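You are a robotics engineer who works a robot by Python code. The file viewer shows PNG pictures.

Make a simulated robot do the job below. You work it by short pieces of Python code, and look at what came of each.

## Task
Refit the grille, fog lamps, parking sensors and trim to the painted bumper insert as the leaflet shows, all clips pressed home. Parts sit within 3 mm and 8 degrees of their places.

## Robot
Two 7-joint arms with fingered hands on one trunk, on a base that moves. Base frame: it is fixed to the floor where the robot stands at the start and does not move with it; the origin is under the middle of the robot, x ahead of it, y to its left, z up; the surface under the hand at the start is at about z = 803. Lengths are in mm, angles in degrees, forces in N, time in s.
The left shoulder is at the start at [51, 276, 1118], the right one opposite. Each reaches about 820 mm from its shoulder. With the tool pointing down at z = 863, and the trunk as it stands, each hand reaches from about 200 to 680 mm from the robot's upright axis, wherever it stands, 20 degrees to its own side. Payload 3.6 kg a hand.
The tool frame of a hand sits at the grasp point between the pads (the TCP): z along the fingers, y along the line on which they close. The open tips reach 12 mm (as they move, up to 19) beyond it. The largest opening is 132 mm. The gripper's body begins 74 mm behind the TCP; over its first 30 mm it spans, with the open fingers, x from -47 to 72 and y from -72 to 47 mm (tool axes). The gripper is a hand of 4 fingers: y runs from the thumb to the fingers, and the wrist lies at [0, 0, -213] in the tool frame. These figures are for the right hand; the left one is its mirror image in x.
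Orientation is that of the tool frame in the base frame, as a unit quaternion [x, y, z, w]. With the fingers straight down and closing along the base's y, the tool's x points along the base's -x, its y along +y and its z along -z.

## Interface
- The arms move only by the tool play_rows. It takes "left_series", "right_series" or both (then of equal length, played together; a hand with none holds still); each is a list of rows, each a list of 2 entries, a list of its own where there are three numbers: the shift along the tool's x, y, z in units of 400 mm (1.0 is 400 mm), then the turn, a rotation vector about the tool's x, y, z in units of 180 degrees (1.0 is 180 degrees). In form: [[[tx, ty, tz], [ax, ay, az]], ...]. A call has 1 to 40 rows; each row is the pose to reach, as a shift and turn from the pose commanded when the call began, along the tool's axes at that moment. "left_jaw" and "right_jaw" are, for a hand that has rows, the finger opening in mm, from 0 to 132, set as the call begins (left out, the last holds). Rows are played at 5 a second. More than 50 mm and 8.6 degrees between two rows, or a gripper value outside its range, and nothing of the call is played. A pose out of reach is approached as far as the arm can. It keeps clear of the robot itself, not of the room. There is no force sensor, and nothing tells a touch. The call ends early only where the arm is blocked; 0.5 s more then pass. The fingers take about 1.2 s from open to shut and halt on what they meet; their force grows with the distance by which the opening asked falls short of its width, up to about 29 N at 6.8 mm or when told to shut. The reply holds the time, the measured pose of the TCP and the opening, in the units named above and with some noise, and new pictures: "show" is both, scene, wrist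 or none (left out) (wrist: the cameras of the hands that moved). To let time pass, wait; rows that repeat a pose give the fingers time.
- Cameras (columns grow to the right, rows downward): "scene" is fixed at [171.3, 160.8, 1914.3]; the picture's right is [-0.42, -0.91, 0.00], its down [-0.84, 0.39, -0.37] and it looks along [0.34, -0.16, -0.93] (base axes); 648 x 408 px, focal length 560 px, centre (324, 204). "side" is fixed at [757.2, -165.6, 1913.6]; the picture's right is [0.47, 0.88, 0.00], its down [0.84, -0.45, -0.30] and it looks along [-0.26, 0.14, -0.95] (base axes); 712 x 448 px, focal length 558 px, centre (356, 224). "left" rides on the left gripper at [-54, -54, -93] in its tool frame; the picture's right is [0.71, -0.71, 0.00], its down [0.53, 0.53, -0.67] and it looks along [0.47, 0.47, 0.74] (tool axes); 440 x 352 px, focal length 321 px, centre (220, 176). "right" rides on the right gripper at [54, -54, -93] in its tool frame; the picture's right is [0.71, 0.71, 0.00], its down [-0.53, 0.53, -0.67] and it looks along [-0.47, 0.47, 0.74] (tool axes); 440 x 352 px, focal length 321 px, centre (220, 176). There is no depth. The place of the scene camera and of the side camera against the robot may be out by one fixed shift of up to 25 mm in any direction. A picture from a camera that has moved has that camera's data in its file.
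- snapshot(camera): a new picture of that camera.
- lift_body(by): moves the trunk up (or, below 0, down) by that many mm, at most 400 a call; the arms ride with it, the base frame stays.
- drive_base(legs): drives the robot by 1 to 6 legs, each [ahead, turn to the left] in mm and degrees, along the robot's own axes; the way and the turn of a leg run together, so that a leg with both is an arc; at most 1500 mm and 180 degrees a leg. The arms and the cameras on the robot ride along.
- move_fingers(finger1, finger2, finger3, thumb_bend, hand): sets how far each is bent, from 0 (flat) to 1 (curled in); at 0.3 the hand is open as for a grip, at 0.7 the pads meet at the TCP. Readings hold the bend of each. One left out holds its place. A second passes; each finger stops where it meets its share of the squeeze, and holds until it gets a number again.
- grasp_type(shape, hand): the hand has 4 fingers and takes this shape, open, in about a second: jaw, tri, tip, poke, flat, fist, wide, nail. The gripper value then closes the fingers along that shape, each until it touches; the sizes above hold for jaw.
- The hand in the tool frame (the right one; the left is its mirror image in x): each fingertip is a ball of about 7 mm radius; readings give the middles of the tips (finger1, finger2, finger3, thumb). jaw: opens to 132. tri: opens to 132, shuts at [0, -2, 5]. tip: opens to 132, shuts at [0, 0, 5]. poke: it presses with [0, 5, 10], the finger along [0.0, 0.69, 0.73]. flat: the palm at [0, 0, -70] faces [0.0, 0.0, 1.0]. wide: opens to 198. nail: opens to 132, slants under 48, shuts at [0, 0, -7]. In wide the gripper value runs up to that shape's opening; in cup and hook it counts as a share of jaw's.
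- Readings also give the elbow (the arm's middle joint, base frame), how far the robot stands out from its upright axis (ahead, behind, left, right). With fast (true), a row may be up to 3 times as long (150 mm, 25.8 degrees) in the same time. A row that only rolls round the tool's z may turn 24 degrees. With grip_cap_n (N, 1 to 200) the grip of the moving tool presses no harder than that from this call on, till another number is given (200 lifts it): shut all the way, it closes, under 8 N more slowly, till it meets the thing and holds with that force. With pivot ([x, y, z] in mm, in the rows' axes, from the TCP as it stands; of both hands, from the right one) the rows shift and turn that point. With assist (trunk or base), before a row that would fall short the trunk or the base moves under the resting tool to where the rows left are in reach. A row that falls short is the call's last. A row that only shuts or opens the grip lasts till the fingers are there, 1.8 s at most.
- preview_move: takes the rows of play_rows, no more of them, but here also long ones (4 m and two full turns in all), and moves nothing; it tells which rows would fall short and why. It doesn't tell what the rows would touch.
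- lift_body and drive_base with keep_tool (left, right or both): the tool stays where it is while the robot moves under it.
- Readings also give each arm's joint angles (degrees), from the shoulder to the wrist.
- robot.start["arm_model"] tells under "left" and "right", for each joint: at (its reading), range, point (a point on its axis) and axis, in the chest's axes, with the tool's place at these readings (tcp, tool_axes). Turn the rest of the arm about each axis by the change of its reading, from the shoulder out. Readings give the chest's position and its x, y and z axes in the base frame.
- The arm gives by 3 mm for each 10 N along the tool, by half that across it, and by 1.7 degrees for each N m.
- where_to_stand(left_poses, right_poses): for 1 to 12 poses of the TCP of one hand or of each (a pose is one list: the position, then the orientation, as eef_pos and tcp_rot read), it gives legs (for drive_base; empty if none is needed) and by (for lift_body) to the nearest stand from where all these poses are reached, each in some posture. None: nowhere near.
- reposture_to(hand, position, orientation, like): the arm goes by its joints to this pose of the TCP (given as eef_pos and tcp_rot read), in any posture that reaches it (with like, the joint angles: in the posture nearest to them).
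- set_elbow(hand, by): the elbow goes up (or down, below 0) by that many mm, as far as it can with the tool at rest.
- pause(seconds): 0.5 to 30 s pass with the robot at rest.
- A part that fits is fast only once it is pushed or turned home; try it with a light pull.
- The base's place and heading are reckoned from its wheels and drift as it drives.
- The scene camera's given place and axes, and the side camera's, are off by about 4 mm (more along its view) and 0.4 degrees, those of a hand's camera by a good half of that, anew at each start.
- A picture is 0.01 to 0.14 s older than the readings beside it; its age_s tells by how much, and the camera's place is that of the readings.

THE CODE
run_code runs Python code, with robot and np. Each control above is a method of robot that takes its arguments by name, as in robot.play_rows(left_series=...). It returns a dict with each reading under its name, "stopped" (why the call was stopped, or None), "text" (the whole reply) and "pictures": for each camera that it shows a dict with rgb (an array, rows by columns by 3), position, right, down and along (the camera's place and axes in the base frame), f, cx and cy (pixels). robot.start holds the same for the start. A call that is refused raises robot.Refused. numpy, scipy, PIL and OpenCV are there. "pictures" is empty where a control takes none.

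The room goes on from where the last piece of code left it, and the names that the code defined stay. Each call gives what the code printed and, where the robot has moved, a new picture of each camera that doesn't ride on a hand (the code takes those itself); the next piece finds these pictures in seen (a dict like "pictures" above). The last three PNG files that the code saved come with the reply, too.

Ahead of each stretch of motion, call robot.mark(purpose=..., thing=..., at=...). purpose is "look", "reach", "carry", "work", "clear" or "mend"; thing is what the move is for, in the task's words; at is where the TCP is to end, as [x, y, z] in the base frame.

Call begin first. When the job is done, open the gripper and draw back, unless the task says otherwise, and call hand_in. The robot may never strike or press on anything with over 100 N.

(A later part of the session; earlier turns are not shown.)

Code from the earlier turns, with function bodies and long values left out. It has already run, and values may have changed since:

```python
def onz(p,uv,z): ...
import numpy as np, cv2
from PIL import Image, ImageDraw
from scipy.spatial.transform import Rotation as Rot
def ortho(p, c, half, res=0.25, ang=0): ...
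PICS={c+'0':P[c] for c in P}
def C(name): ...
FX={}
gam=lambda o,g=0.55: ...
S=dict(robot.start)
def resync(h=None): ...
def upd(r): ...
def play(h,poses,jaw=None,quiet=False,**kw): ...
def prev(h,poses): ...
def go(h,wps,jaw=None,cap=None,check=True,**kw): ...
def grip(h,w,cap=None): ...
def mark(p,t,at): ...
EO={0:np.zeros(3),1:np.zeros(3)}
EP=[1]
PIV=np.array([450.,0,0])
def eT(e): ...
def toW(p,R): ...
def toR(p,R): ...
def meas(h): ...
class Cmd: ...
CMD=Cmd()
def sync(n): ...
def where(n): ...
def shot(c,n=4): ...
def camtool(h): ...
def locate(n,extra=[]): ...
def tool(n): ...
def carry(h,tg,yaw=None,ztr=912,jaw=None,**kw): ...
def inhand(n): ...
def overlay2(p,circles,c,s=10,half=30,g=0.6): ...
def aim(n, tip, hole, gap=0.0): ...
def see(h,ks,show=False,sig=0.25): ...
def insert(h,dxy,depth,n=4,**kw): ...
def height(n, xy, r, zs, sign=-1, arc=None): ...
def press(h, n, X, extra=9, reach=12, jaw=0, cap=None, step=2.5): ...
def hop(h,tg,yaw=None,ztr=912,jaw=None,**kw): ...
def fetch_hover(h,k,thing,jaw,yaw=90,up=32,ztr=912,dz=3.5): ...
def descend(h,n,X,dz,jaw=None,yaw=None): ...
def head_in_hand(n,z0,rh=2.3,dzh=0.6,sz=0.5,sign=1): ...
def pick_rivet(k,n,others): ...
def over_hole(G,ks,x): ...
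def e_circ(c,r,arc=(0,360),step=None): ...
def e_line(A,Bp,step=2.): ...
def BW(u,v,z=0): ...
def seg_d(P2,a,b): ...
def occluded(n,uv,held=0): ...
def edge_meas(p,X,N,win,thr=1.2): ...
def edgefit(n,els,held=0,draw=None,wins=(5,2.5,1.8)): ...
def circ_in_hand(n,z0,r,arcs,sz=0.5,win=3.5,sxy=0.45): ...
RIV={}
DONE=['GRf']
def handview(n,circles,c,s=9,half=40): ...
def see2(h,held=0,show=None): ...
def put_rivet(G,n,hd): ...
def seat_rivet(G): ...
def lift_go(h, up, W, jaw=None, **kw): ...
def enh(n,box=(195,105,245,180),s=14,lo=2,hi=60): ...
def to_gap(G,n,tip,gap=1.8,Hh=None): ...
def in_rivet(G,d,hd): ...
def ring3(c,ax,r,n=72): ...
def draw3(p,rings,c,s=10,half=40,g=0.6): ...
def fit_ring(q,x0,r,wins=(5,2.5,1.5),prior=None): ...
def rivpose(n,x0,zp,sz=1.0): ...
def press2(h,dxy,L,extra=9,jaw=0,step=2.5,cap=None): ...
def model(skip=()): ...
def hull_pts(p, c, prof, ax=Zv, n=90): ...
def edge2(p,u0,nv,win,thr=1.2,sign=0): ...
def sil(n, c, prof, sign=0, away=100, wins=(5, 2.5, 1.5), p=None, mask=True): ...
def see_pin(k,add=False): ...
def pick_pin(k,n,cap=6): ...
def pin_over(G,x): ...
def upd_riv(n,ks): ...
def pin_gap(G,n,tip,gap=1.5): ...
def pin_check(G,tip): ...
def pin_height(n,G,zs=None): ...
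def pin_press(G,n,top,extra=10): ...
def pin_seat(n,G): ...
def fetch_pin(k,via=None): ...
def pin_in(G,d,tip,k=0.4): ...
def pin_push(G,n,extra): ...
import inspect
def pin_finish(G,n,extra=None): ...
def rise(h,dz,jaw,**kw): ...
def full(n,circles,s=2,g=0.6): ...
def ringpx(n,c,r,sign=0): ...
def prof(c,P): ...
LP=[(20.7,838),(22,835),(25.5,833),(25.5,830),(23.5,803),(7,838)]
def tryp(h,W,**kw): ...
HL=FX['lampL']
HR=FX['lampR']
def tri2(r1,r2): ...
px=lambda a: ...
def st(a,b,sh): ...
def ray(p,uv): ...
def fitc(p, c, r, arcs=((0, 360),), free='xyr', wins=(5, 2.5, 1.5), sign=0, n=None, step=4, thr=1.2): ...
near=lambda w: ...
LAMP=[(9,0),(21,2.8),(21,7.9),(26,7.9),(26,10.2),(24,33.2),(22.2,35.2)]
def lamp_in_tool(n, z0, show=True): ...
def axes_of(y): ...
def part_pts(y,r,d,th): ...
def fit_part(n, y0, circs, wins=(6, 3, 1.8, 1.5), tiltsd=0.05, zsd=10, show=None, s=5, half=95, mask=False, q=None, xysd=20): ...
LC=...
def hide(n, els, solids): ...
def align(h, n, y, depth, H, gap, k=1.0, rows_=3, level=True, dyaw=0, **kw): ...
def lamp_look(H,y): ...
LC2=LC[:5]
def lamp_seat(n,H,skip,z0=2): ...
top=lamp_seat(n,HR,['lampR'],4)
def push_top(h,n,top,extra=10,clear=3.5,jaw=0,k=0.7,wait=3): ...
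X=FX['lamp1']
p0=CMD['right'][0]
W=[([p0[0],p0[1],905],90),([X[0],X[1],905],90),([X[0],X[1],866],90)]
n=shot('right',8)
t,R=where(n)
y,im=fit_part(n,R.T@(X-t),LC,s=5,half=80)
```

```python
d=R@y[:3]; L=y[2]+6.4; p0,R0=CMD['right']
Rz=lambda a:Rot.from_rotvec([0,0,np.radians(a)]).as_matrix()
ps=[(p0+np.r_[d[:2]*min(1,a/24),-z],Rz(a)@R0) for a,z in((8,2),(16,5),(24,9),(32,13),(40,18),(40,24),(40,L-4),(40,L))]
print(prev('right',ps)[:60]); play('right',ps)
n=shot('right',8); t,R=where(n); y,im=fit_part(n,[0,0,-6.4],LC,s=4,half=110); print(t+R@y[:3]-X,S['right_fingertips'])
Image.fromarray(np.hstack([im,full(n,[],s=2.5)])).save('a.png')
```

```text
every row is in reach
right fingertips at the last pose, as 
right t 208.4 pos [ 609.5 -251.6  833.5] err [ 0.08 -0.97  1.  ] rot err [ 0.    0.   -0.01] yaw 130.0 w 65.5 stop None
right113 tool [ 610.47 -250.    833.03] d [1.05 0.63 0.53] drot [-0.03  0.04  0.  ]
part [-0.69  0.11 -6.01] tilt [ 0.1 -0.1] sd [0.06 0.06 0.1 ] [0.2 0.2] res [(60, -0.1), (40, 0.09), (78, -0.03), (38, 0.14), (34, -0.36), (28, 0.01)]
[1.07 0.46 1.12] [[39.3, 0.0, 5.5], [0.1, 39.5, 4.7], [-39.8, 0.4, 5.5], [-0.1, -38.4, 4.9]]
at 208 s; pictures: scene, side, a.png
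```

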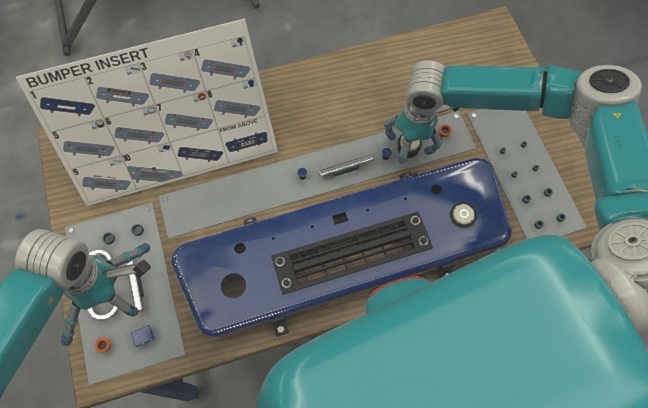

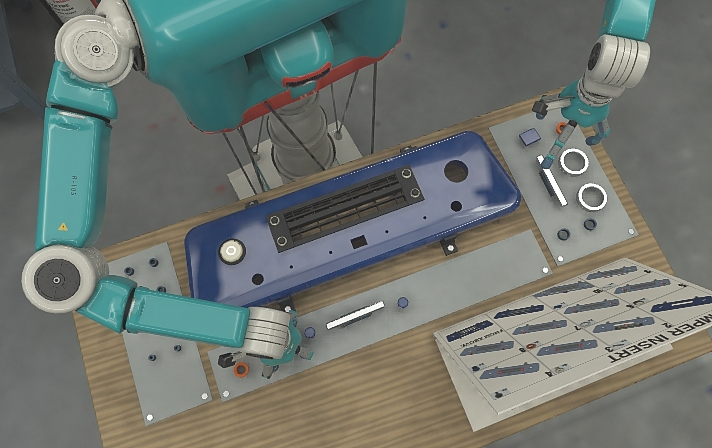

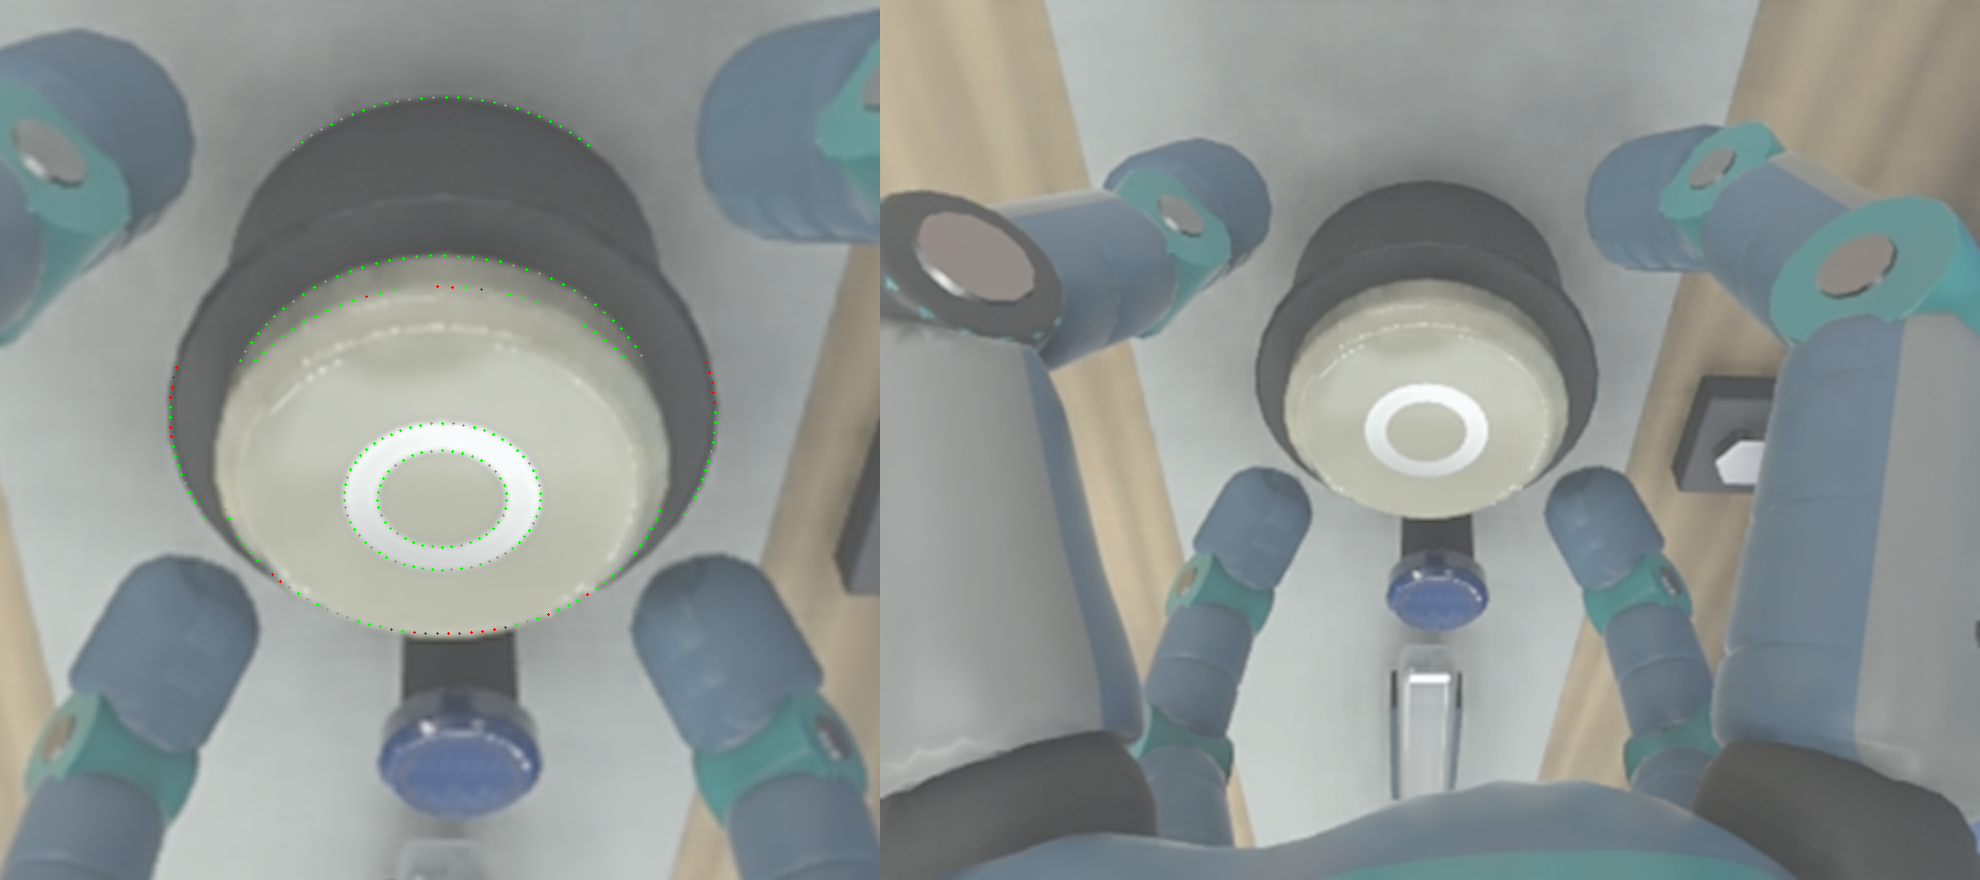

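```python
grip('right',0,cap=8); print(S['right_fingertips'])
p0=CMD['right'][0]; mark('carry','fog lamp',[HL[0],HL[1],874])
W=[([p0[0],p0[1],918],130),([535,-20,918],115)]
lift_go('right',[5,16],W,rad=40); print(S['right_fingertips'])
n=shot('right',8); y,im=fit_part(n,[0,0,-11.8],LC,s=4,half=110); Image.fromarray(np.hstack([im,full(n,[],s=2.5)])).save('a.png')
print(EP,EO,eT(1),{k:(v if np.size(v)<8 else np.shape(v)) for k,v in PICS[n].items()})
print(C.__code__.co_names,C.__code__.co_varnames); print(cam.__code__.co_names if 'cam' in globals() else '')
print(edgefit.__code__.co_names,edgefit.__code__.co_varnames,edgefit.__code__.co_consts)
```

```text
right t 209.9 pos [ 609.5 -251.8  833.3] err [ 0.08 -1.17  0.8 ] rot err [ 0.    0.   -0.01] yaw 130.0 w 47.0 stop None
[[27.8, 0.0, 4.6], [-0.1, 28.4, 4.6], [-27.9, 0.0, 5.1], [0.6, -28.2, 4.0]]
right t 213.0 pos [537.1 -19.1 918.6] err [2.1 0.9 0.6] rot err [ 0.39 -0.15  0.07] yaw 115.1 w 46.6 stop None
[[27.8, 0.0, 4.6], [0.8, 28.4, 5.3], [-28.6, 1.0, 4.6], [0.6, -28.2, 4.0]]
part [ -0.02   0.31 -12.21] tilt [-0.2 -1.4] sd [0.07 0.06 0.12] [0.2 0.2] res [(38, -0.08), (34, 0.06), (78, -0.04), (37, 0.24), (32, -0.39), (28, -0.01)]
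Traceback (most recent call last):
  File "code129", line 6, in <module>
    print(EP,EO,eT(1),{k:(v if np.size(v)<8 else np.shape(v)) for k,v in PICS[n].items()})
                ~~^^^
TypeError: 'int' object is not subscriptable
at 213 s; pictures: scene, side, a.png
```

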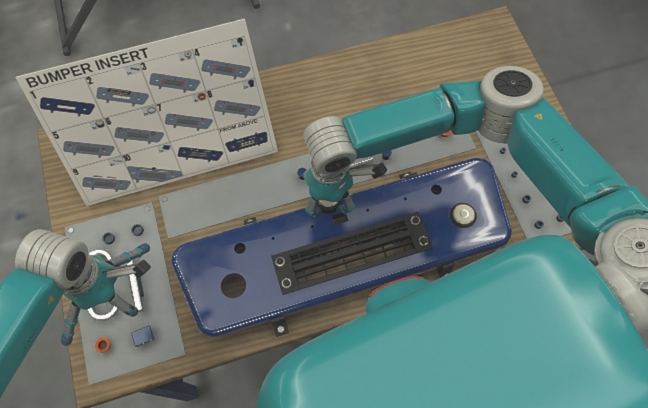

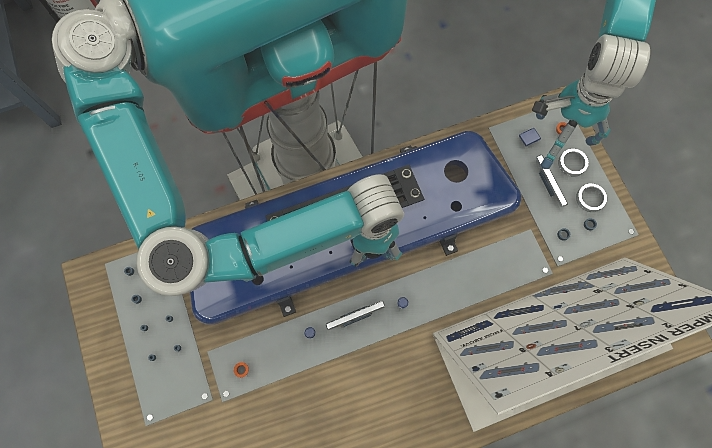

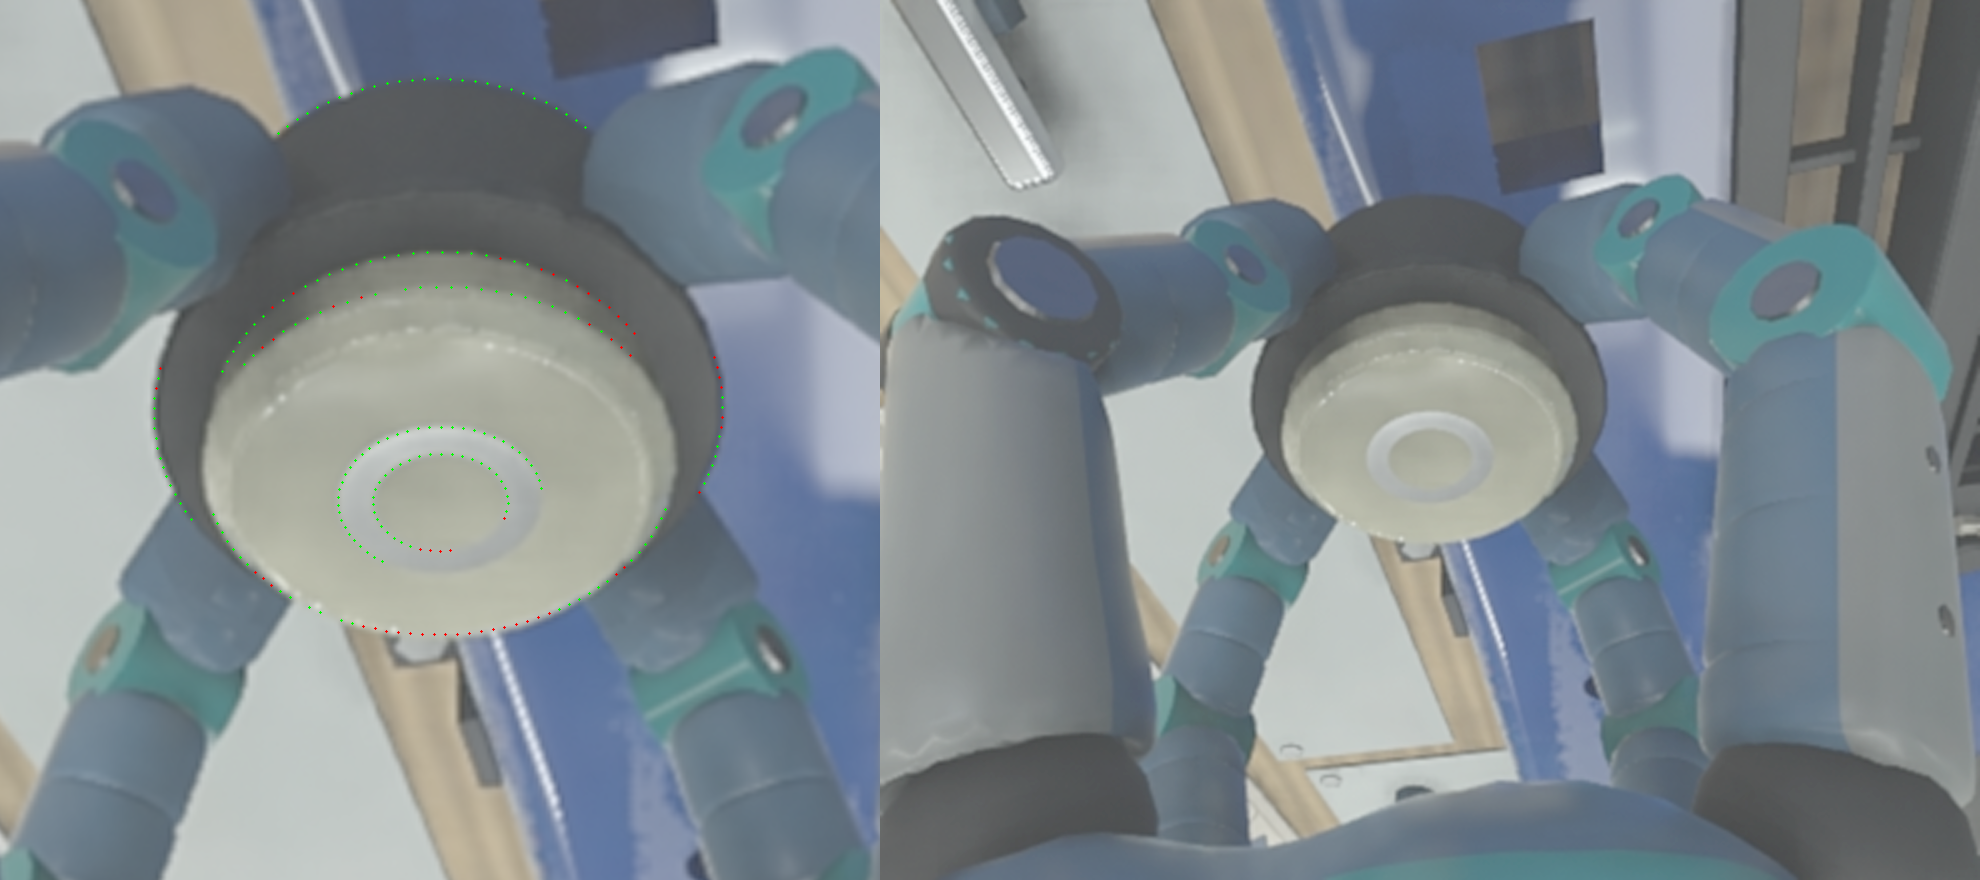

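```python
import dis
print(EP,EO,{k:(v if np.size(v)<8 else np.shape(v)) for k,v in PICS[n].items()})
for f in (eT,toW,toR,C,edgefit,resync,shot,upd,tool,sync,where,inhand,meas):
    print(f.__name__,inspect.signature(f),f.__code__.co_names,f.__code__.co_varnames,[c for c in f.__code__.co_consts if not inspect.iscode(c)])
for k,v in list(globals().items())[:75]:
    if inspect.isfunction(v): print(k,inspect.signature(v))
dis.dis(eT); dis.dis(C)
```

```text
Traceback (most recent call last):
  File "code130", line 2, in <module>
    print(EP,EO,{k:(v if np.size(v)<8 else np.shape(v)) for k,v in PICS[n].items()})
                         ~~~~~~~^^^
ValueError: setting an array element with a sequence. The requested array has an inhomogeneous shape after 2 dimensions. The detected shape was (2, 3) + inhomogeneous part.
at 213 s; pictures: none, as the robot has not moved
```

```python
print(EP,EO,list(PICS[n].keys()))
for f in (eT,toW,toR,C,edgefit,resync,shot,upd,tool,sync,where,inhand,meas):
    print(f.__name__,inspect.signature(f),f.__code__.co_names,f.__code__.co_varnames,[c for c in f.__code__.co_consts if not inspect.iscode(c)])
def dd_(f): print(f.__name__,' '.join(f"{i.opname.replace('LOAD_','L').replace('STORE_','S')[:9]}:{i.argrepr}" for i in dis.get_instructions(f) if i.opname not in('RESUME','PUSH_NULL','CACHE')))
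for f in (eT,toW,C,resync): dd_(f)
```

```text
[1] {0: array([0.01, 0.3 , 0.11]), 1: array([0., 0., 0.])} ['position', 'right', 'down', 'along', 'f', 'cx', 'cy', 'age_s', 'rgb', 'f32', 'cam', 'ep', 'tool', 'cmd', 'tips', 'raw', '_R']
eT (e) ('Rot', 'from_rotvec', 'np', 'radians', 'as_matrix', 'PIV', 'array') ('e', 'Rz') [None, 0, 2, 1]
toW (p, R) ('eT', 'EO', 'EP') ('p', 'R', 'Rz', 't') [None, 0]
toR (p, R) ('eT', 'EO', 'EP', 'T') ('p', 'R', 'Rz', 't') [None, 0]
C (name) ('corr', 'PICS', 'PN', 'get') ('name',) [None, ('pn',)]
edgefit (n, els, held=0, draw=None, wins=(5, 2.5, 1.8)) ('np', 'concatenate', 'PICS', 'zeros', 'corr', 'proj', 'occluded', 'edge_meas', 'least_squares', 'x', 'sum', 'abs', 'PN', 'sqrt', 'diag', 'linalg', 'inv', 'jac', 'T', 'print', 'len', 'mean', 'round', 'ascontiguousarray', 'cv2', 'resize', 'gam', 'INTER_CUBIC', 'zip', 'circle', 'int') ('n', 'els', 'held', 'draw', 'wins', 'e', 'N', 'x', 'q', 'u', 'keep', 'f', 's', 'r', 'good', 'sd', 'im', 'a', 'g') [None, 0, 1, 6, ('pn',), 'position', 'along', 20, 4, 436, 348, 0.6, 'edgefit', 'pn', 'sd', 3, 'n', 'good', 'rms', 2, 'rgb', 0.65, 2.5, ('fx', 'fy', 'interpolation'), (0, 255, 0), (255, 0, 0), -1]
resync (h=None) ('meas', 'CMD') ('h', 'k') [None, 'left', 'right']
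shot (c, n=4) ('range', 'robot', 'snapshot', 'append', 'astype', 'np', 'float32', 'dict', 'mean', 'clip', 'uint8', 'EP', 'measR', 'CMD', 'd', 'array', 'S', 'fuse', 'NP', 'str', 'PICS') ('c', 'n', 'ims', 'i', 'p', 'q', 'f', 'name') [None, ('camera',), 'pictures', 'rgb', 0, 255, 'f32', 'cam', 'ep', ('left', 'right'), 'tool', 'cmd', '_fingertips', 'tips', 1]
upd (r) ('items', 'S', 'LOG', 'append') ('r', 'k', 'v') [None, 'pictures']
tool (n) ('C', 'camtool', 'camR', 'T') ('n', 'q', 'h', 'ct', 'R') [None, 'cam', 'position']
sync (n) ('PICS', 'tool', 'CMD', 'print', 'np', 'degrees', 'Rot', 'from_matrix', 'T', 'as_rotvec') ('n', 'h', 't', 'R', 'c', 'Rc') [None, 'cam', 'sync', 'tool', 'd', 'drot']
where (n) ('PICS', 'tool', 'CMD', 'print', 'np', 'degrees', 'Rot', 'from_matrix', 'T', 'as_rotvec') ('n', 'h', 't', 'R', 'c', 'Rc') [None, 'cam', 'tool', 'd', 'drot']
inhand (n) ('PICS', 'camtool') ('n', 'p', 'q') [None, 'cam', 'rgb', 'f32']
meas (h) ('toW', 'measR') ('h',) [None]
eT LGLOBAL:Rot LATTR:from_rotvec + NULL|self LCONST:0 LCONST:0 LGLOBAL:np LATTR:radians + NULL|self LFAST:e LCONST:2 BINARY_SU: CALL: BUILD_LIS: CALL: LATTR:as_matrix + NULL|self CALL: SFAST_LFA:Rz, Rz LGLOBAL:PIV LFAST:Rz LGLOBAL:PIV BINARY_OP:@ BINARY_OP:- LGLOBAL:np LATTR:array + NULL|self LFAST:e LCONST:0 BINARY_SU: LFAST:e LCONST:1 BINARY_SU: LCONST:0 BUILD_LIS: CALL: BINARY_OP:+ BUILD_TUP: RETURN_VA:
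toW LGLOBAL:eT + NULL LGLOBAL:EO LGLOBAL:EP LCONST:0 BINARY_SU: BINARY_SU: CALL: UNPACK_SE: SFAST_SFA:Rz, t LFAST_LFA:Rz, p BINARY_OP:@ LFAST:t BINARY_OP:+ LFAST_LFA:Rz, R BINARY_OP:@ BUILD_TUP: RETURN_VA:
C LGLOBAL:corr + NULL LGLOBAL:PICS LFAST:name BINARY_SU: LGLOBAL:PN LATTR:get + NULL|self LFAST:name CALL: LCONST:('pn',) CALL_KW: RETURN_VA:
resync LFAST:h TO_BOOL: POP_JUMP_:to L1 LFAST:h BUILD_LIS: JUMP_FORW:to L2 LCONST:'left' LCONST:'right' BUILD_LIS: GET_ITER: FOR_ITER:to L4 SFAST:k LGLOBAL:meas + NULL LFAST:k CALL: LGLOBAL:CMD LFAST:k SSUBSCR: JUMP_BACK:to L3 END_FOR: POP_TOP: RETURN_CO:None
at 213 s; pictures: none, as the robot has not moved
```

```python
def drive(legs,**kw):
    r=robot.drive_base(legs=legs,**kw); upd(r); e=max(EO)+1; EO[e]=EO[EP[0]].copy(); EP[0]=e; resync()
    print(r['stopped'],S['robot x, y, heading'],S['chest position'],S['left_eef_pos'],S['right_eef_pos'],r['pictures']['scene']['position']); return r
r=drive([[0,18]])
n=shot('right',8); Image.fromarray(full(n,[(FX[k],r_) for k,r_ in(('lampL',24.3),('senL',11.25),('sLo',3.1),('sLi',3.1))]+[(RIV[k],8.9) for k in('GLf','GLn')],s=3)).save('a.png'); print(PICS['scene95']['position'],PIV)
```

```text
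None [135.9, -15.0, 18.0] [140.5, -13.9, 1207.4] [379.8, 485.0, 957.2] [523.7, 89.5, 917.7] [ 171.3  160.8 1914.3]
[ 171.3  160.8 1914.3] [450.   0.   0.]
at 215 s; pictures: scene, side, a.png
```

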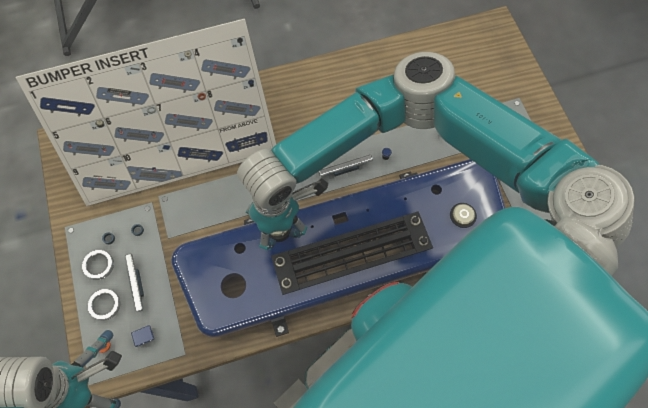

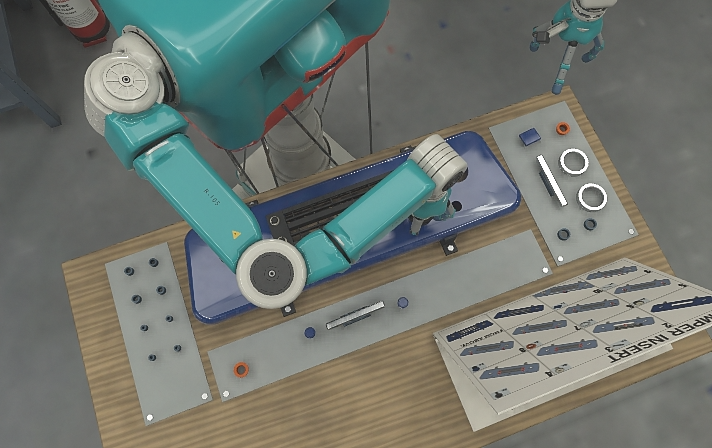

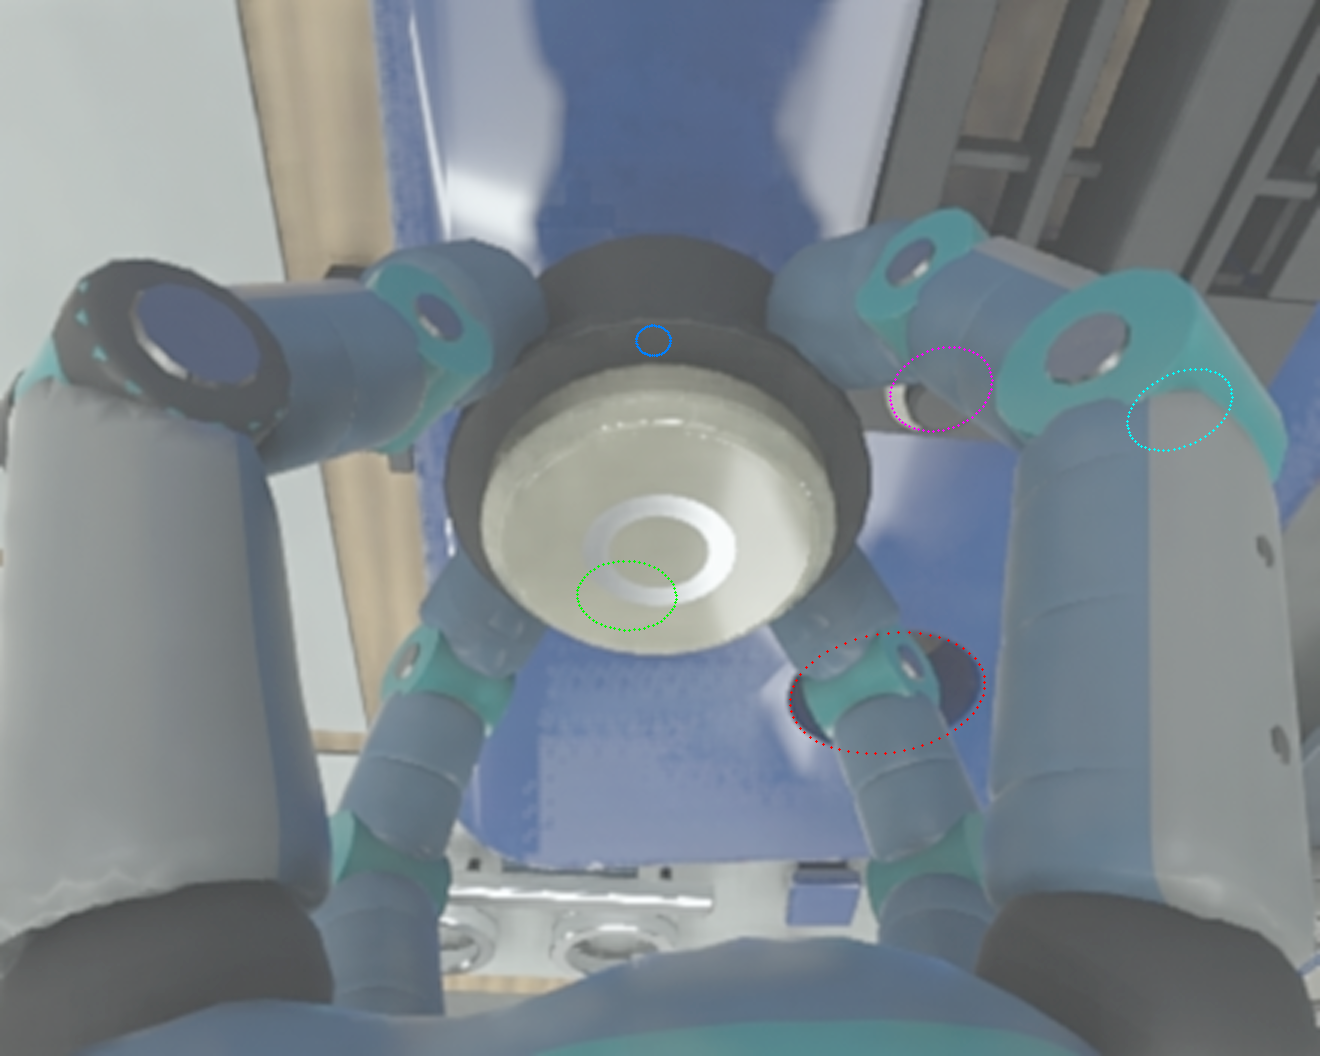

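```python
n_prev=n
W=[([HL[0],HL[1],915],133),([HL[0],HL[1],898],133)]
print(tryp('right',W+[([HL[0],HL[1],865],133)])[:200])
r=go('right',W,rad=25,vend=6,acc=14)
n=shot('right',10); y,im1=fit_part(n,y,LC,s=4,half=110)
Image.fromarray(np.hstack([im1,full(n,[(FX[k],r_) for k,r_ in(('lampL',24.3),('senL',11.25),('sLo',3.1),('sLi',3.1))]+[(RIV[k],8.9) for k in('GLf','GLn')],s=2.5)])).save('a.png')
```

```text
every row is in reach
right fingertips at the last pose, as now bent (base frame): [[450.0, 190.0, 862.0], [452.0, 230.0, 862.0], [491.0, 228.0, 861.0], [490.0, 189.0, 862.0]]
right t 217.1 pos [470.7 210.2 898.9] err [-0.56  1.68  0.9 ] rot err [-0.04  0.11 -0.04] yaw 133.0 w 46.9 stop None
part [ -0.38   0.25 -12.39] tilt [ 0.2 -1.3] sd [0.06 0.07 0.11] [0.2 0.2] res [(43, -0.01), (36, 0.15), (81, -0.1), (40, 0.25), (34, -0.4), (28, -0.03)]
at 217 s; pictures: scene, side, a.png
```

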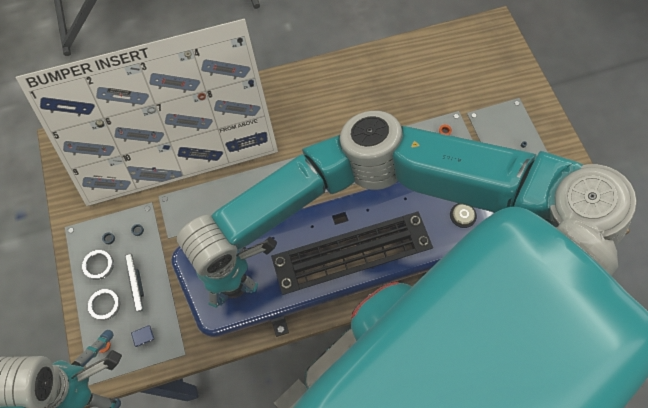

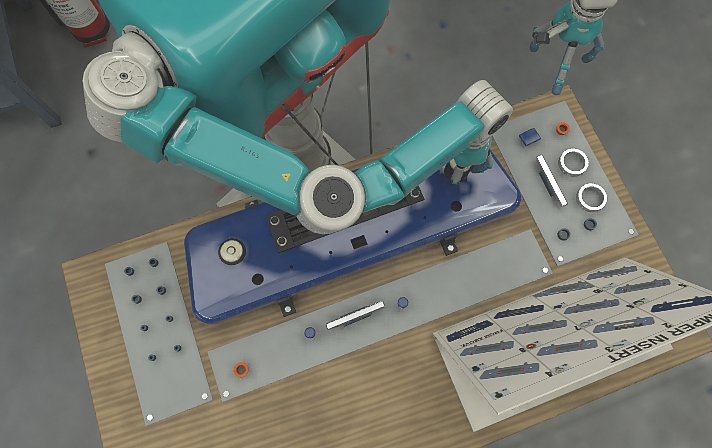

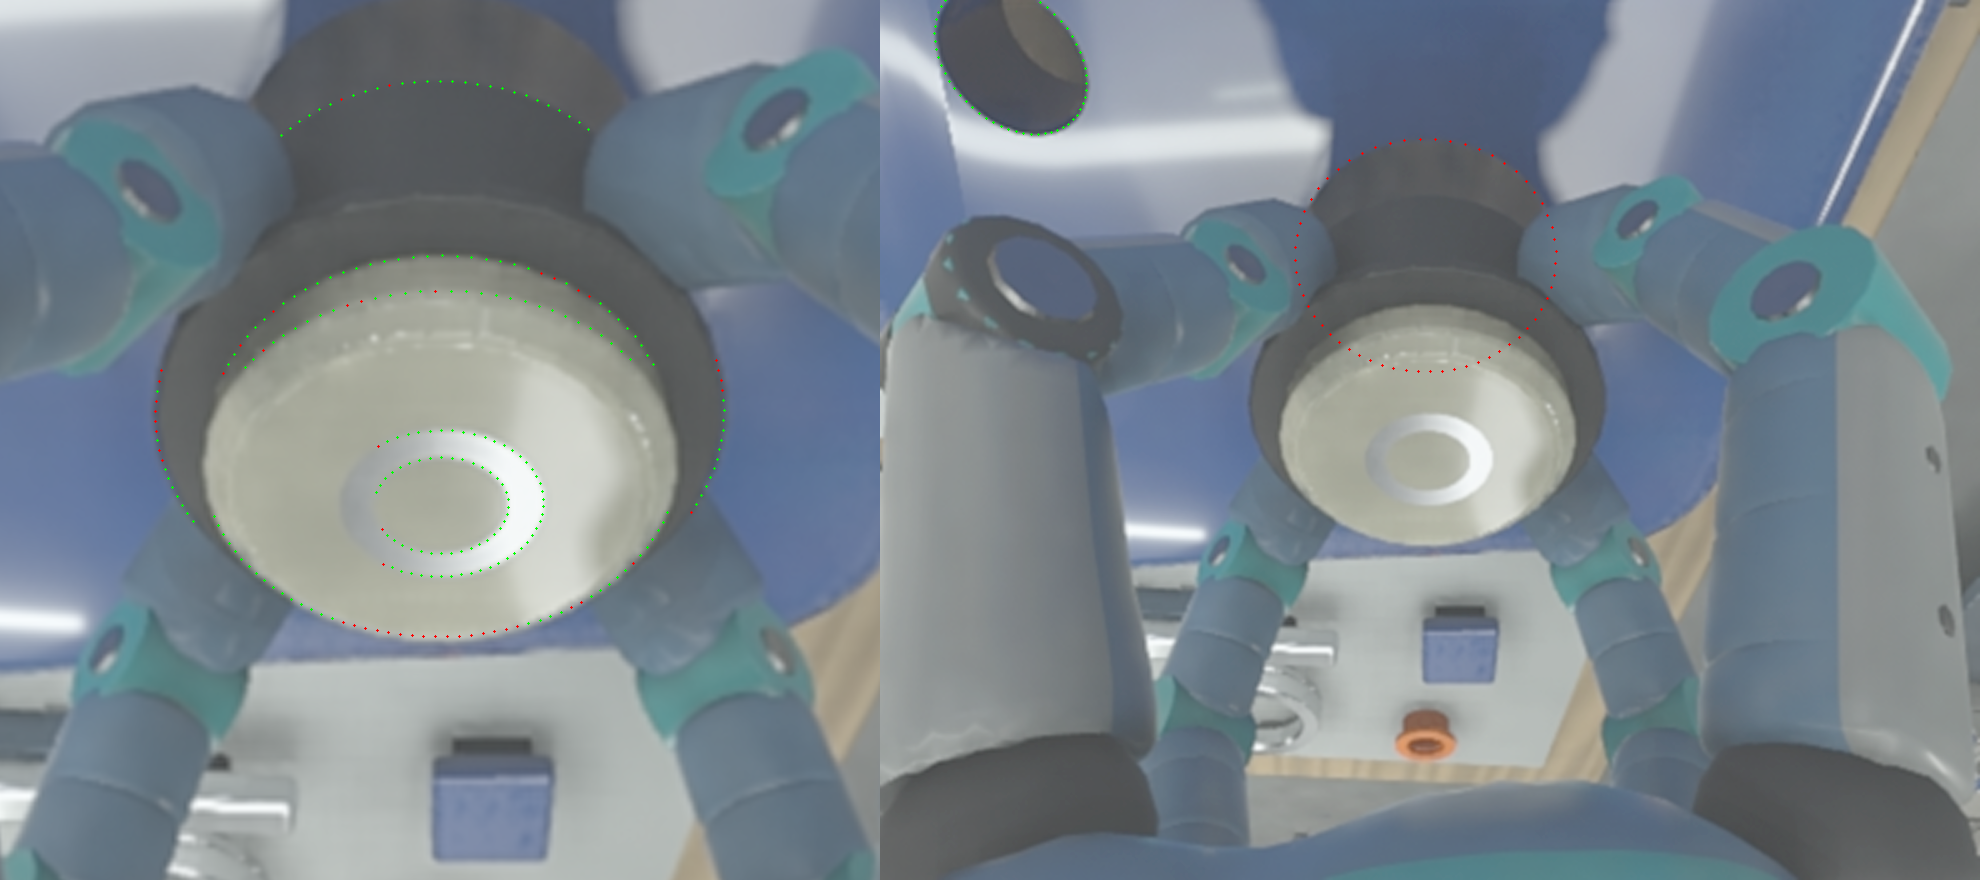

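```python
sol=[(y[:3]+d_*axes_of(y)[2],r_) for r_,d_ in LAMP]
im=edgefit(n,hide(n,model(DONE),sol),0); where(n)
align('right',n,y,35.2,HL,2.5,k=0.75)
n,y,d=lamp_look(HL,y)
```

```text
edgefit right116 pn [ 0.16 -0.07 -0.11  0.   -0.01 -0.03] sd [0.2  0.2  0.21] n 84 good 80 rms 0.18
right116 tool [470.84 209.51 898.83] d [-0.43  0.99  0.83] drot [-0.02  0.1  -0.04]
align [ -0.05  -0.58 -13.44] turn [1.08 0.59 0.  ]
right t 218.2 pos [472.9 209.7 886.1] err [1.45 2.19 1.54] rot err [ 0.09 -0.13  0.07] yaw 133.1 w 45.7 stop None
part [ -0.42   0.33 -12.33] tilt [ 0.2 -1. ] sd [0.06 0.07 0.11] [0.2 0.2] res [(41, 0.0), (34, 0.16), (79, -0.09), (40, 0.18), (34, -0.42), (22, -0.03)]
edgefit right117 pn [-0.64 -0.62 -0.04 -0.02  0.02 -0.04] sd [0.2  0.19 0.23] n 88 good 82 rms 0.2
right117 tool [471.45 208.59 886.07] d [0.01 1.08 1.51] drot [ 0.08 -0.12  0.01]
aim [-0.41 -0.5  -3.12]
lean [0.06 0.24] [[26.8, 0.8, 4.3], [0.2, 27.7, 4.6], [-27.5, -0.1, 4.2], [-0.1, -28.4, 5.2]]
at 218 s; pictures: scene, side, a.png
```

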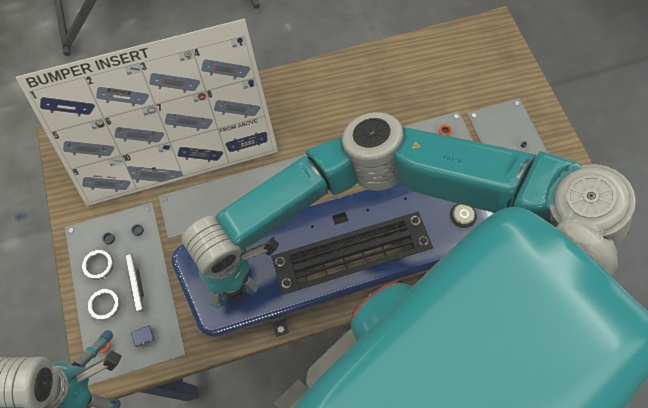

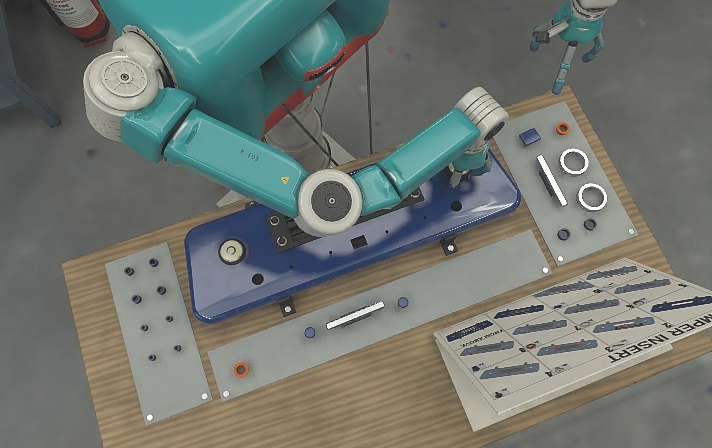

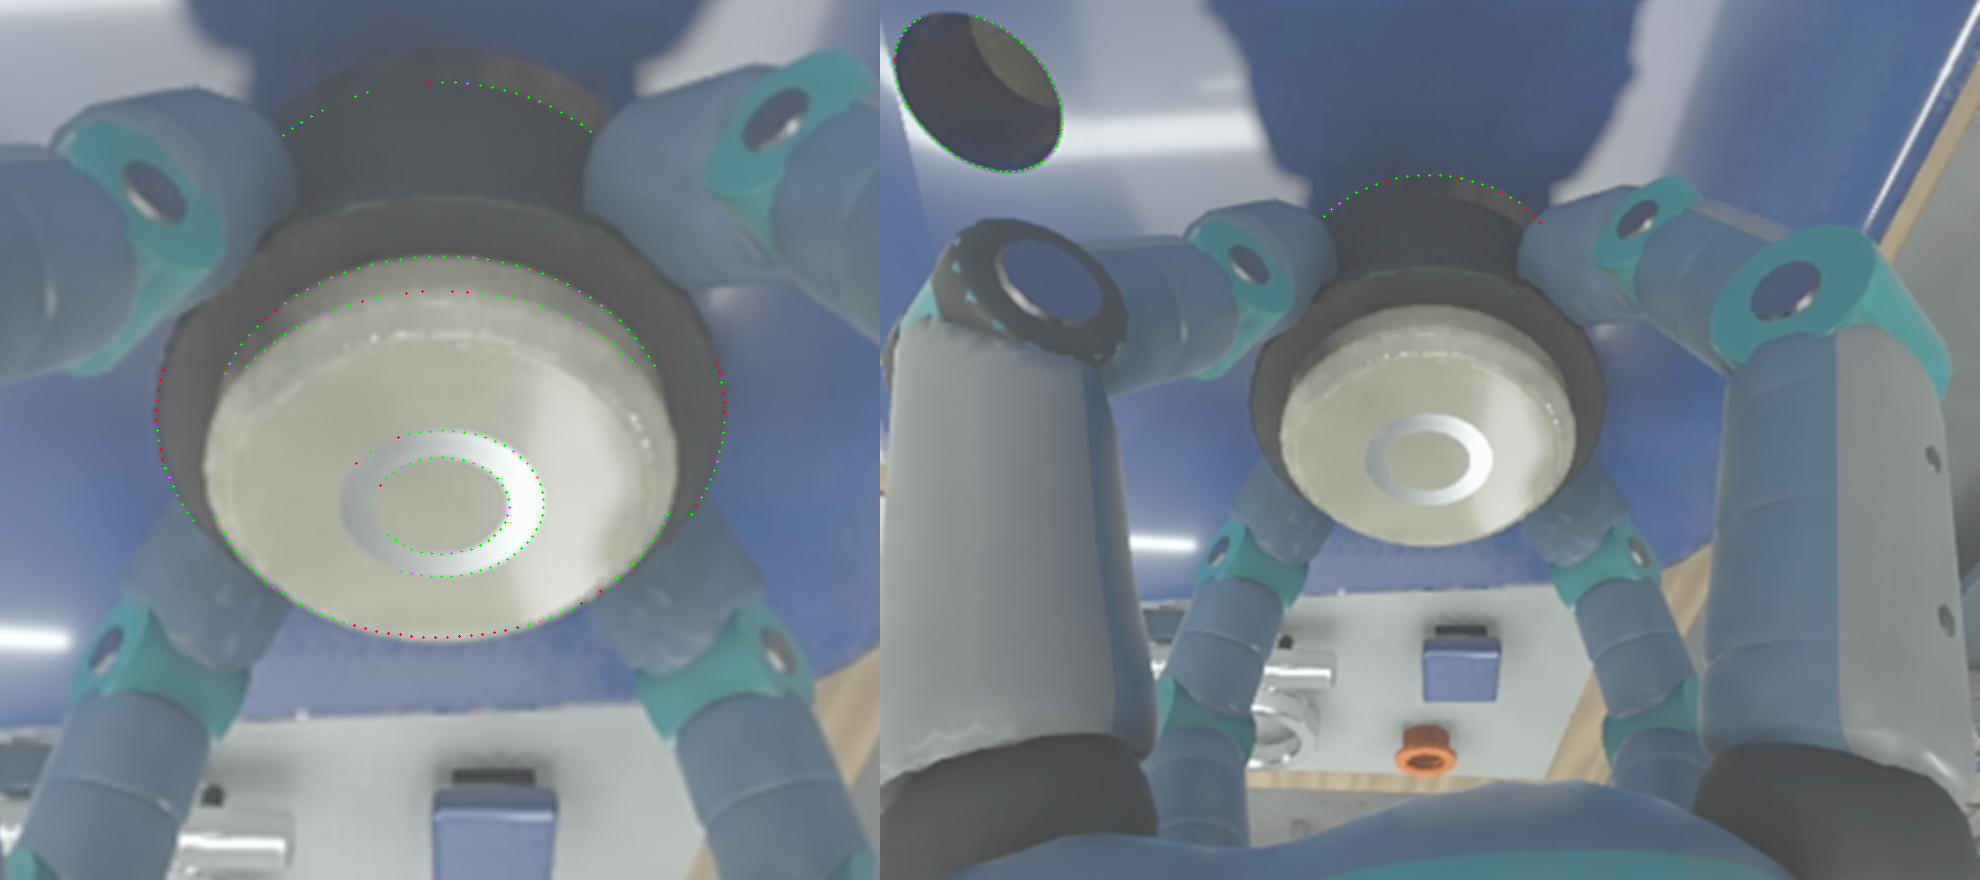

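```python
p0,R0=CMD['right']; dd=np.r_[d[:2]*0.7,0]; L=-d[2]+9.4
r=play('right',[(p0+dd-[0,0,z],R0) for z in(1.2,4,6.5,9.5,L)])
n,y,d=lamp_look(HL,y)
if d[2]>7.5 and not r['stopped']:
    mark('work','fog lamp',[HL[0],HL[1],883])
    grip('right',60); n=shot('right',8); top=lamp_seat(n,HL,['lampL'],1)
```

```text
right t 220.5 pos [470.4 208.3 873.4] err [-0.76  1.13  1.36] rot err [ 0.13 -0.23  0.07] yaw 133.1 w 45.8 stop None
part [ -0.67   0.59 -12.08] tilt [-0.2 -1. ] sd [0.09 0.09 0.15] [0.2 0.2] res [(42, -0.08), (35, 0.18), (80, -0.08), (40, 0.06), (27, -0.76), (5, -0.68)]
edgefit right118 pn [-0.47 -1.24 -0.05 -0.03  0.01 -0.02] sd [0.23 0.21 0.36] n 46 good 46 rms 0.17
right118 tool [470.21 207.74 872.72] d [-0.95  0.58  0.68] drot [ 0.11 -0.19  0.02]
aim [ 0.61 -0.21 10.46]
lean [0.45 0.58] [[26.8, 0.8, 4.3], [-0.4, 28.7, 4.3], [-27.5, -0.1, 4.2], [-0.1, -27.5, 4.1]]
right t 221.8 pos [471.1 208.8 873.4] err [-0.06  1.63  1.36] rot err [ 0.09 -0.13  0.07] yaw 133.1 w 60.5 stop None
part [-1.38 -0.22  2.4 ] tilt [ 0.  -0.7] sd [0.1 0.1 0.2] [0.3 0.3] res [(58, -0.08), (40, 0.08), (77, 0.02), (37, -0.0), (25, -1.11)]
edgefit right119 pn [-0.84 -0.58 -0.56 -0.02  0.03 -0.  ] sd [0.27 0.23 0.44] n 42 good 33 rms 0.17
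right119 tool [469.59 207.52 872.73] d [-1.57  0.35  0.69] drot [ 0.06 -0.11  0.02]
top over hole [-0.54 -0.18 10.26] lean [-0.03  0.61]
at 222 s; pictures: scene, side, a.png
```

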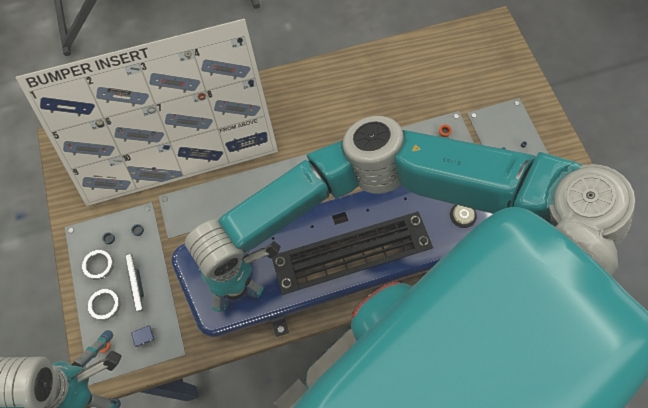

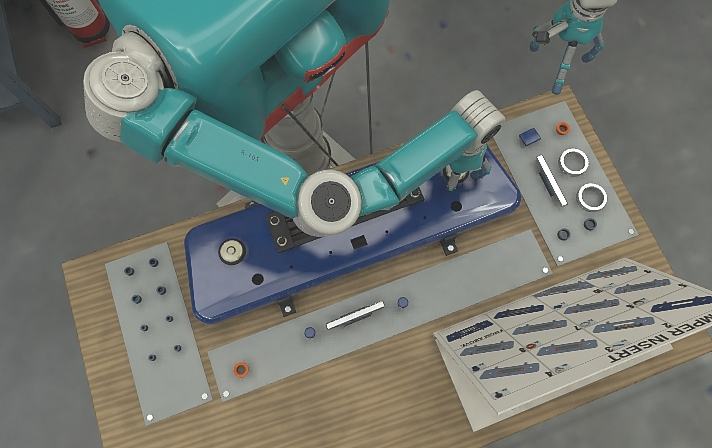

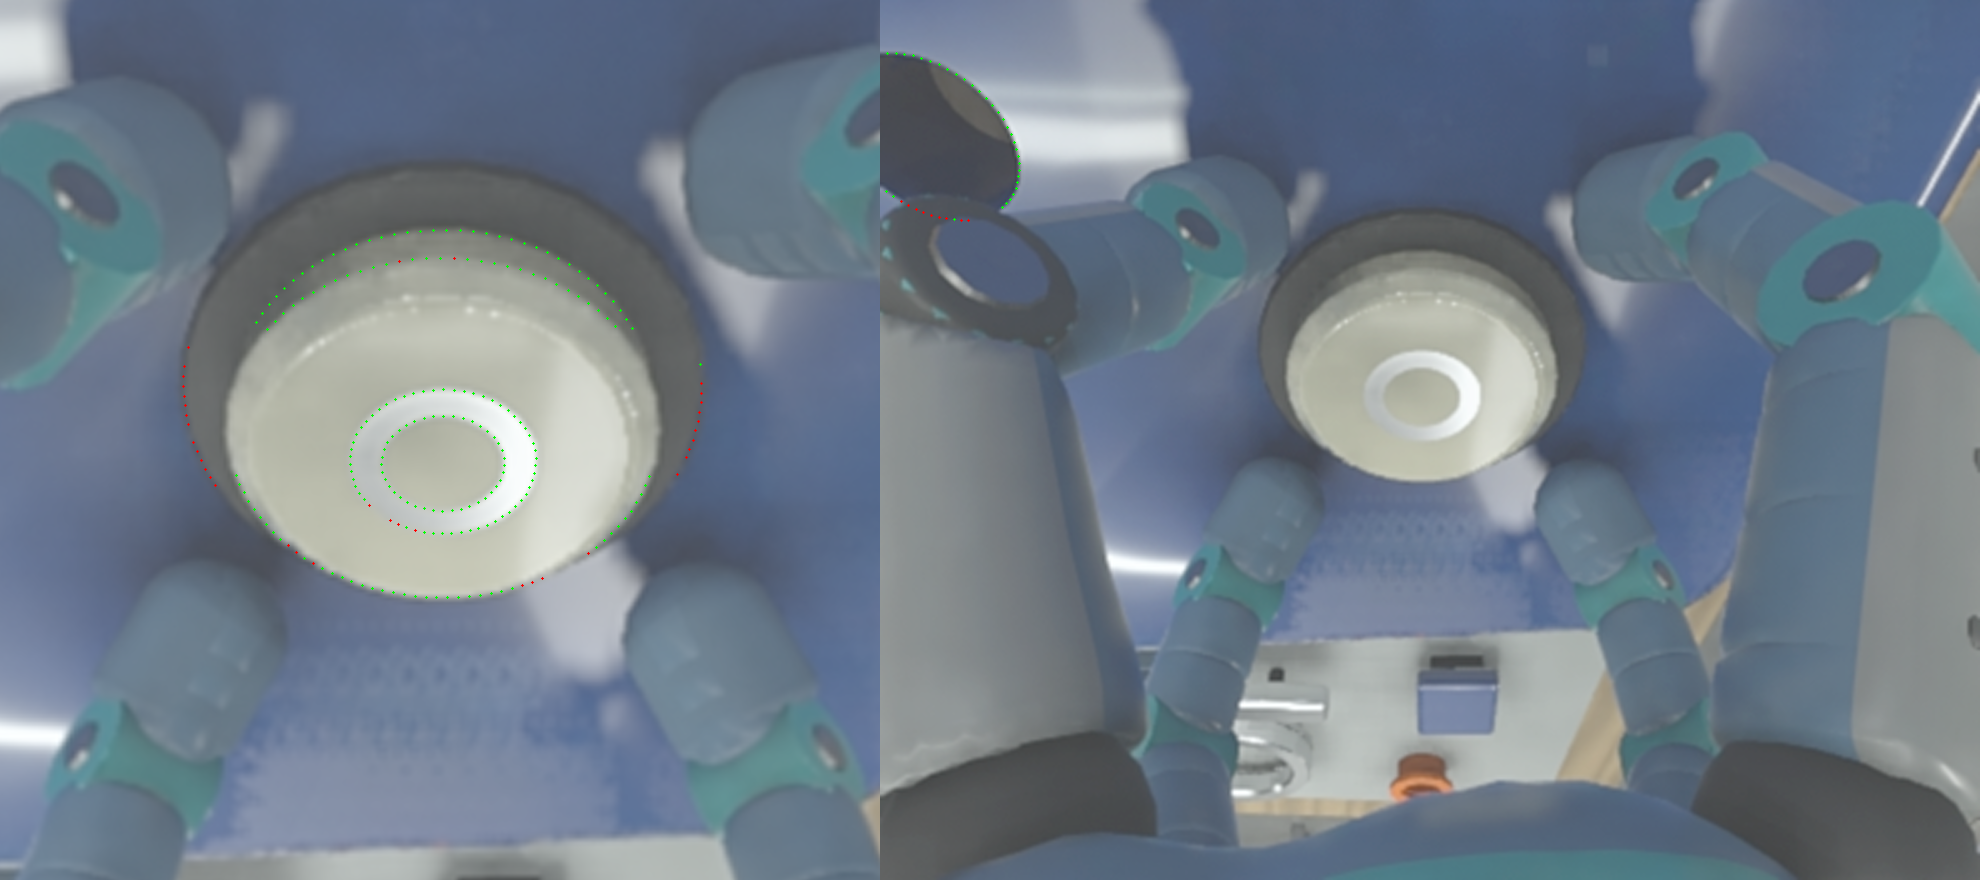

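```python
push_top('right',n,np.r_[HL[:2],HL[2]+11],9,wait=2)
n=shot('right',6); im=edgefit(n,model(DONE+['lampL']),28); t,R=where(n); print('TCP over hole',t-HL)
DONE.append('lampL')
ns=shot('side',10); nc=shot('scene',10)
p=C(ns)
for uv in((95,40),(75,5),(58,125),(20,50),(0,60)): print(uv,onz(p,np.array(uv,float),0).round(0),onz(p,np.array(uv,float),500).round(0))
cL=np.array([570,430,812.])
Image.fromarray(np.hstack([gam(ortho(C(k),cL,130,0.3),0.8) for k in(ns,nc)])).save('a.png')
```

```text
right t 222.6 pos [470.8 209.4 888.1] err [-1.53  1.53  2.21] rot err [ 0.09 -0.13  0.07] yaw 133.1 w 60.6 stop None
right t 226.2 pos [470.9 207.7 882.3] err [-1.43 -0.17  8.91] rot err [ 0.28 -0.3   0.17] yaw 133.2 w 0.3 stop None
[[5.1, -0.2, 4.7], [-0.7, 4.5, 5.4], [-5.3, 0.3, 5.4], [0.5, -4.4, 4.7]]
edgefit right120 pn [-0.2  -0.26  0.73  0.   -0.02 -0.  ] sd [0.21 0.19 0.29] n 63 good 62 rms 0.19
right120 tool [470.97 207.87 883.53] d [-1.37  0.   10.14] drot [ 0.26 -0.36  0.11]
TCP over hole [-0.3  -0.65 23.45]
(95, 40) [-931. -446.    0.] [-487. -374.  500.]
(75, 5) [-1127.  -459.     0.] [-631. -383.  500.]
(58, 125) [-644. -702.    0.] [-275. -562.  500.]
(20, 50) [-1030.  -724.     0.] [-559. -578.  500.]
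(0, 60) [-1023.  -808.     0.] [-555. -640.  500.]
at 226 s; pictures: scene, side, a.png
```

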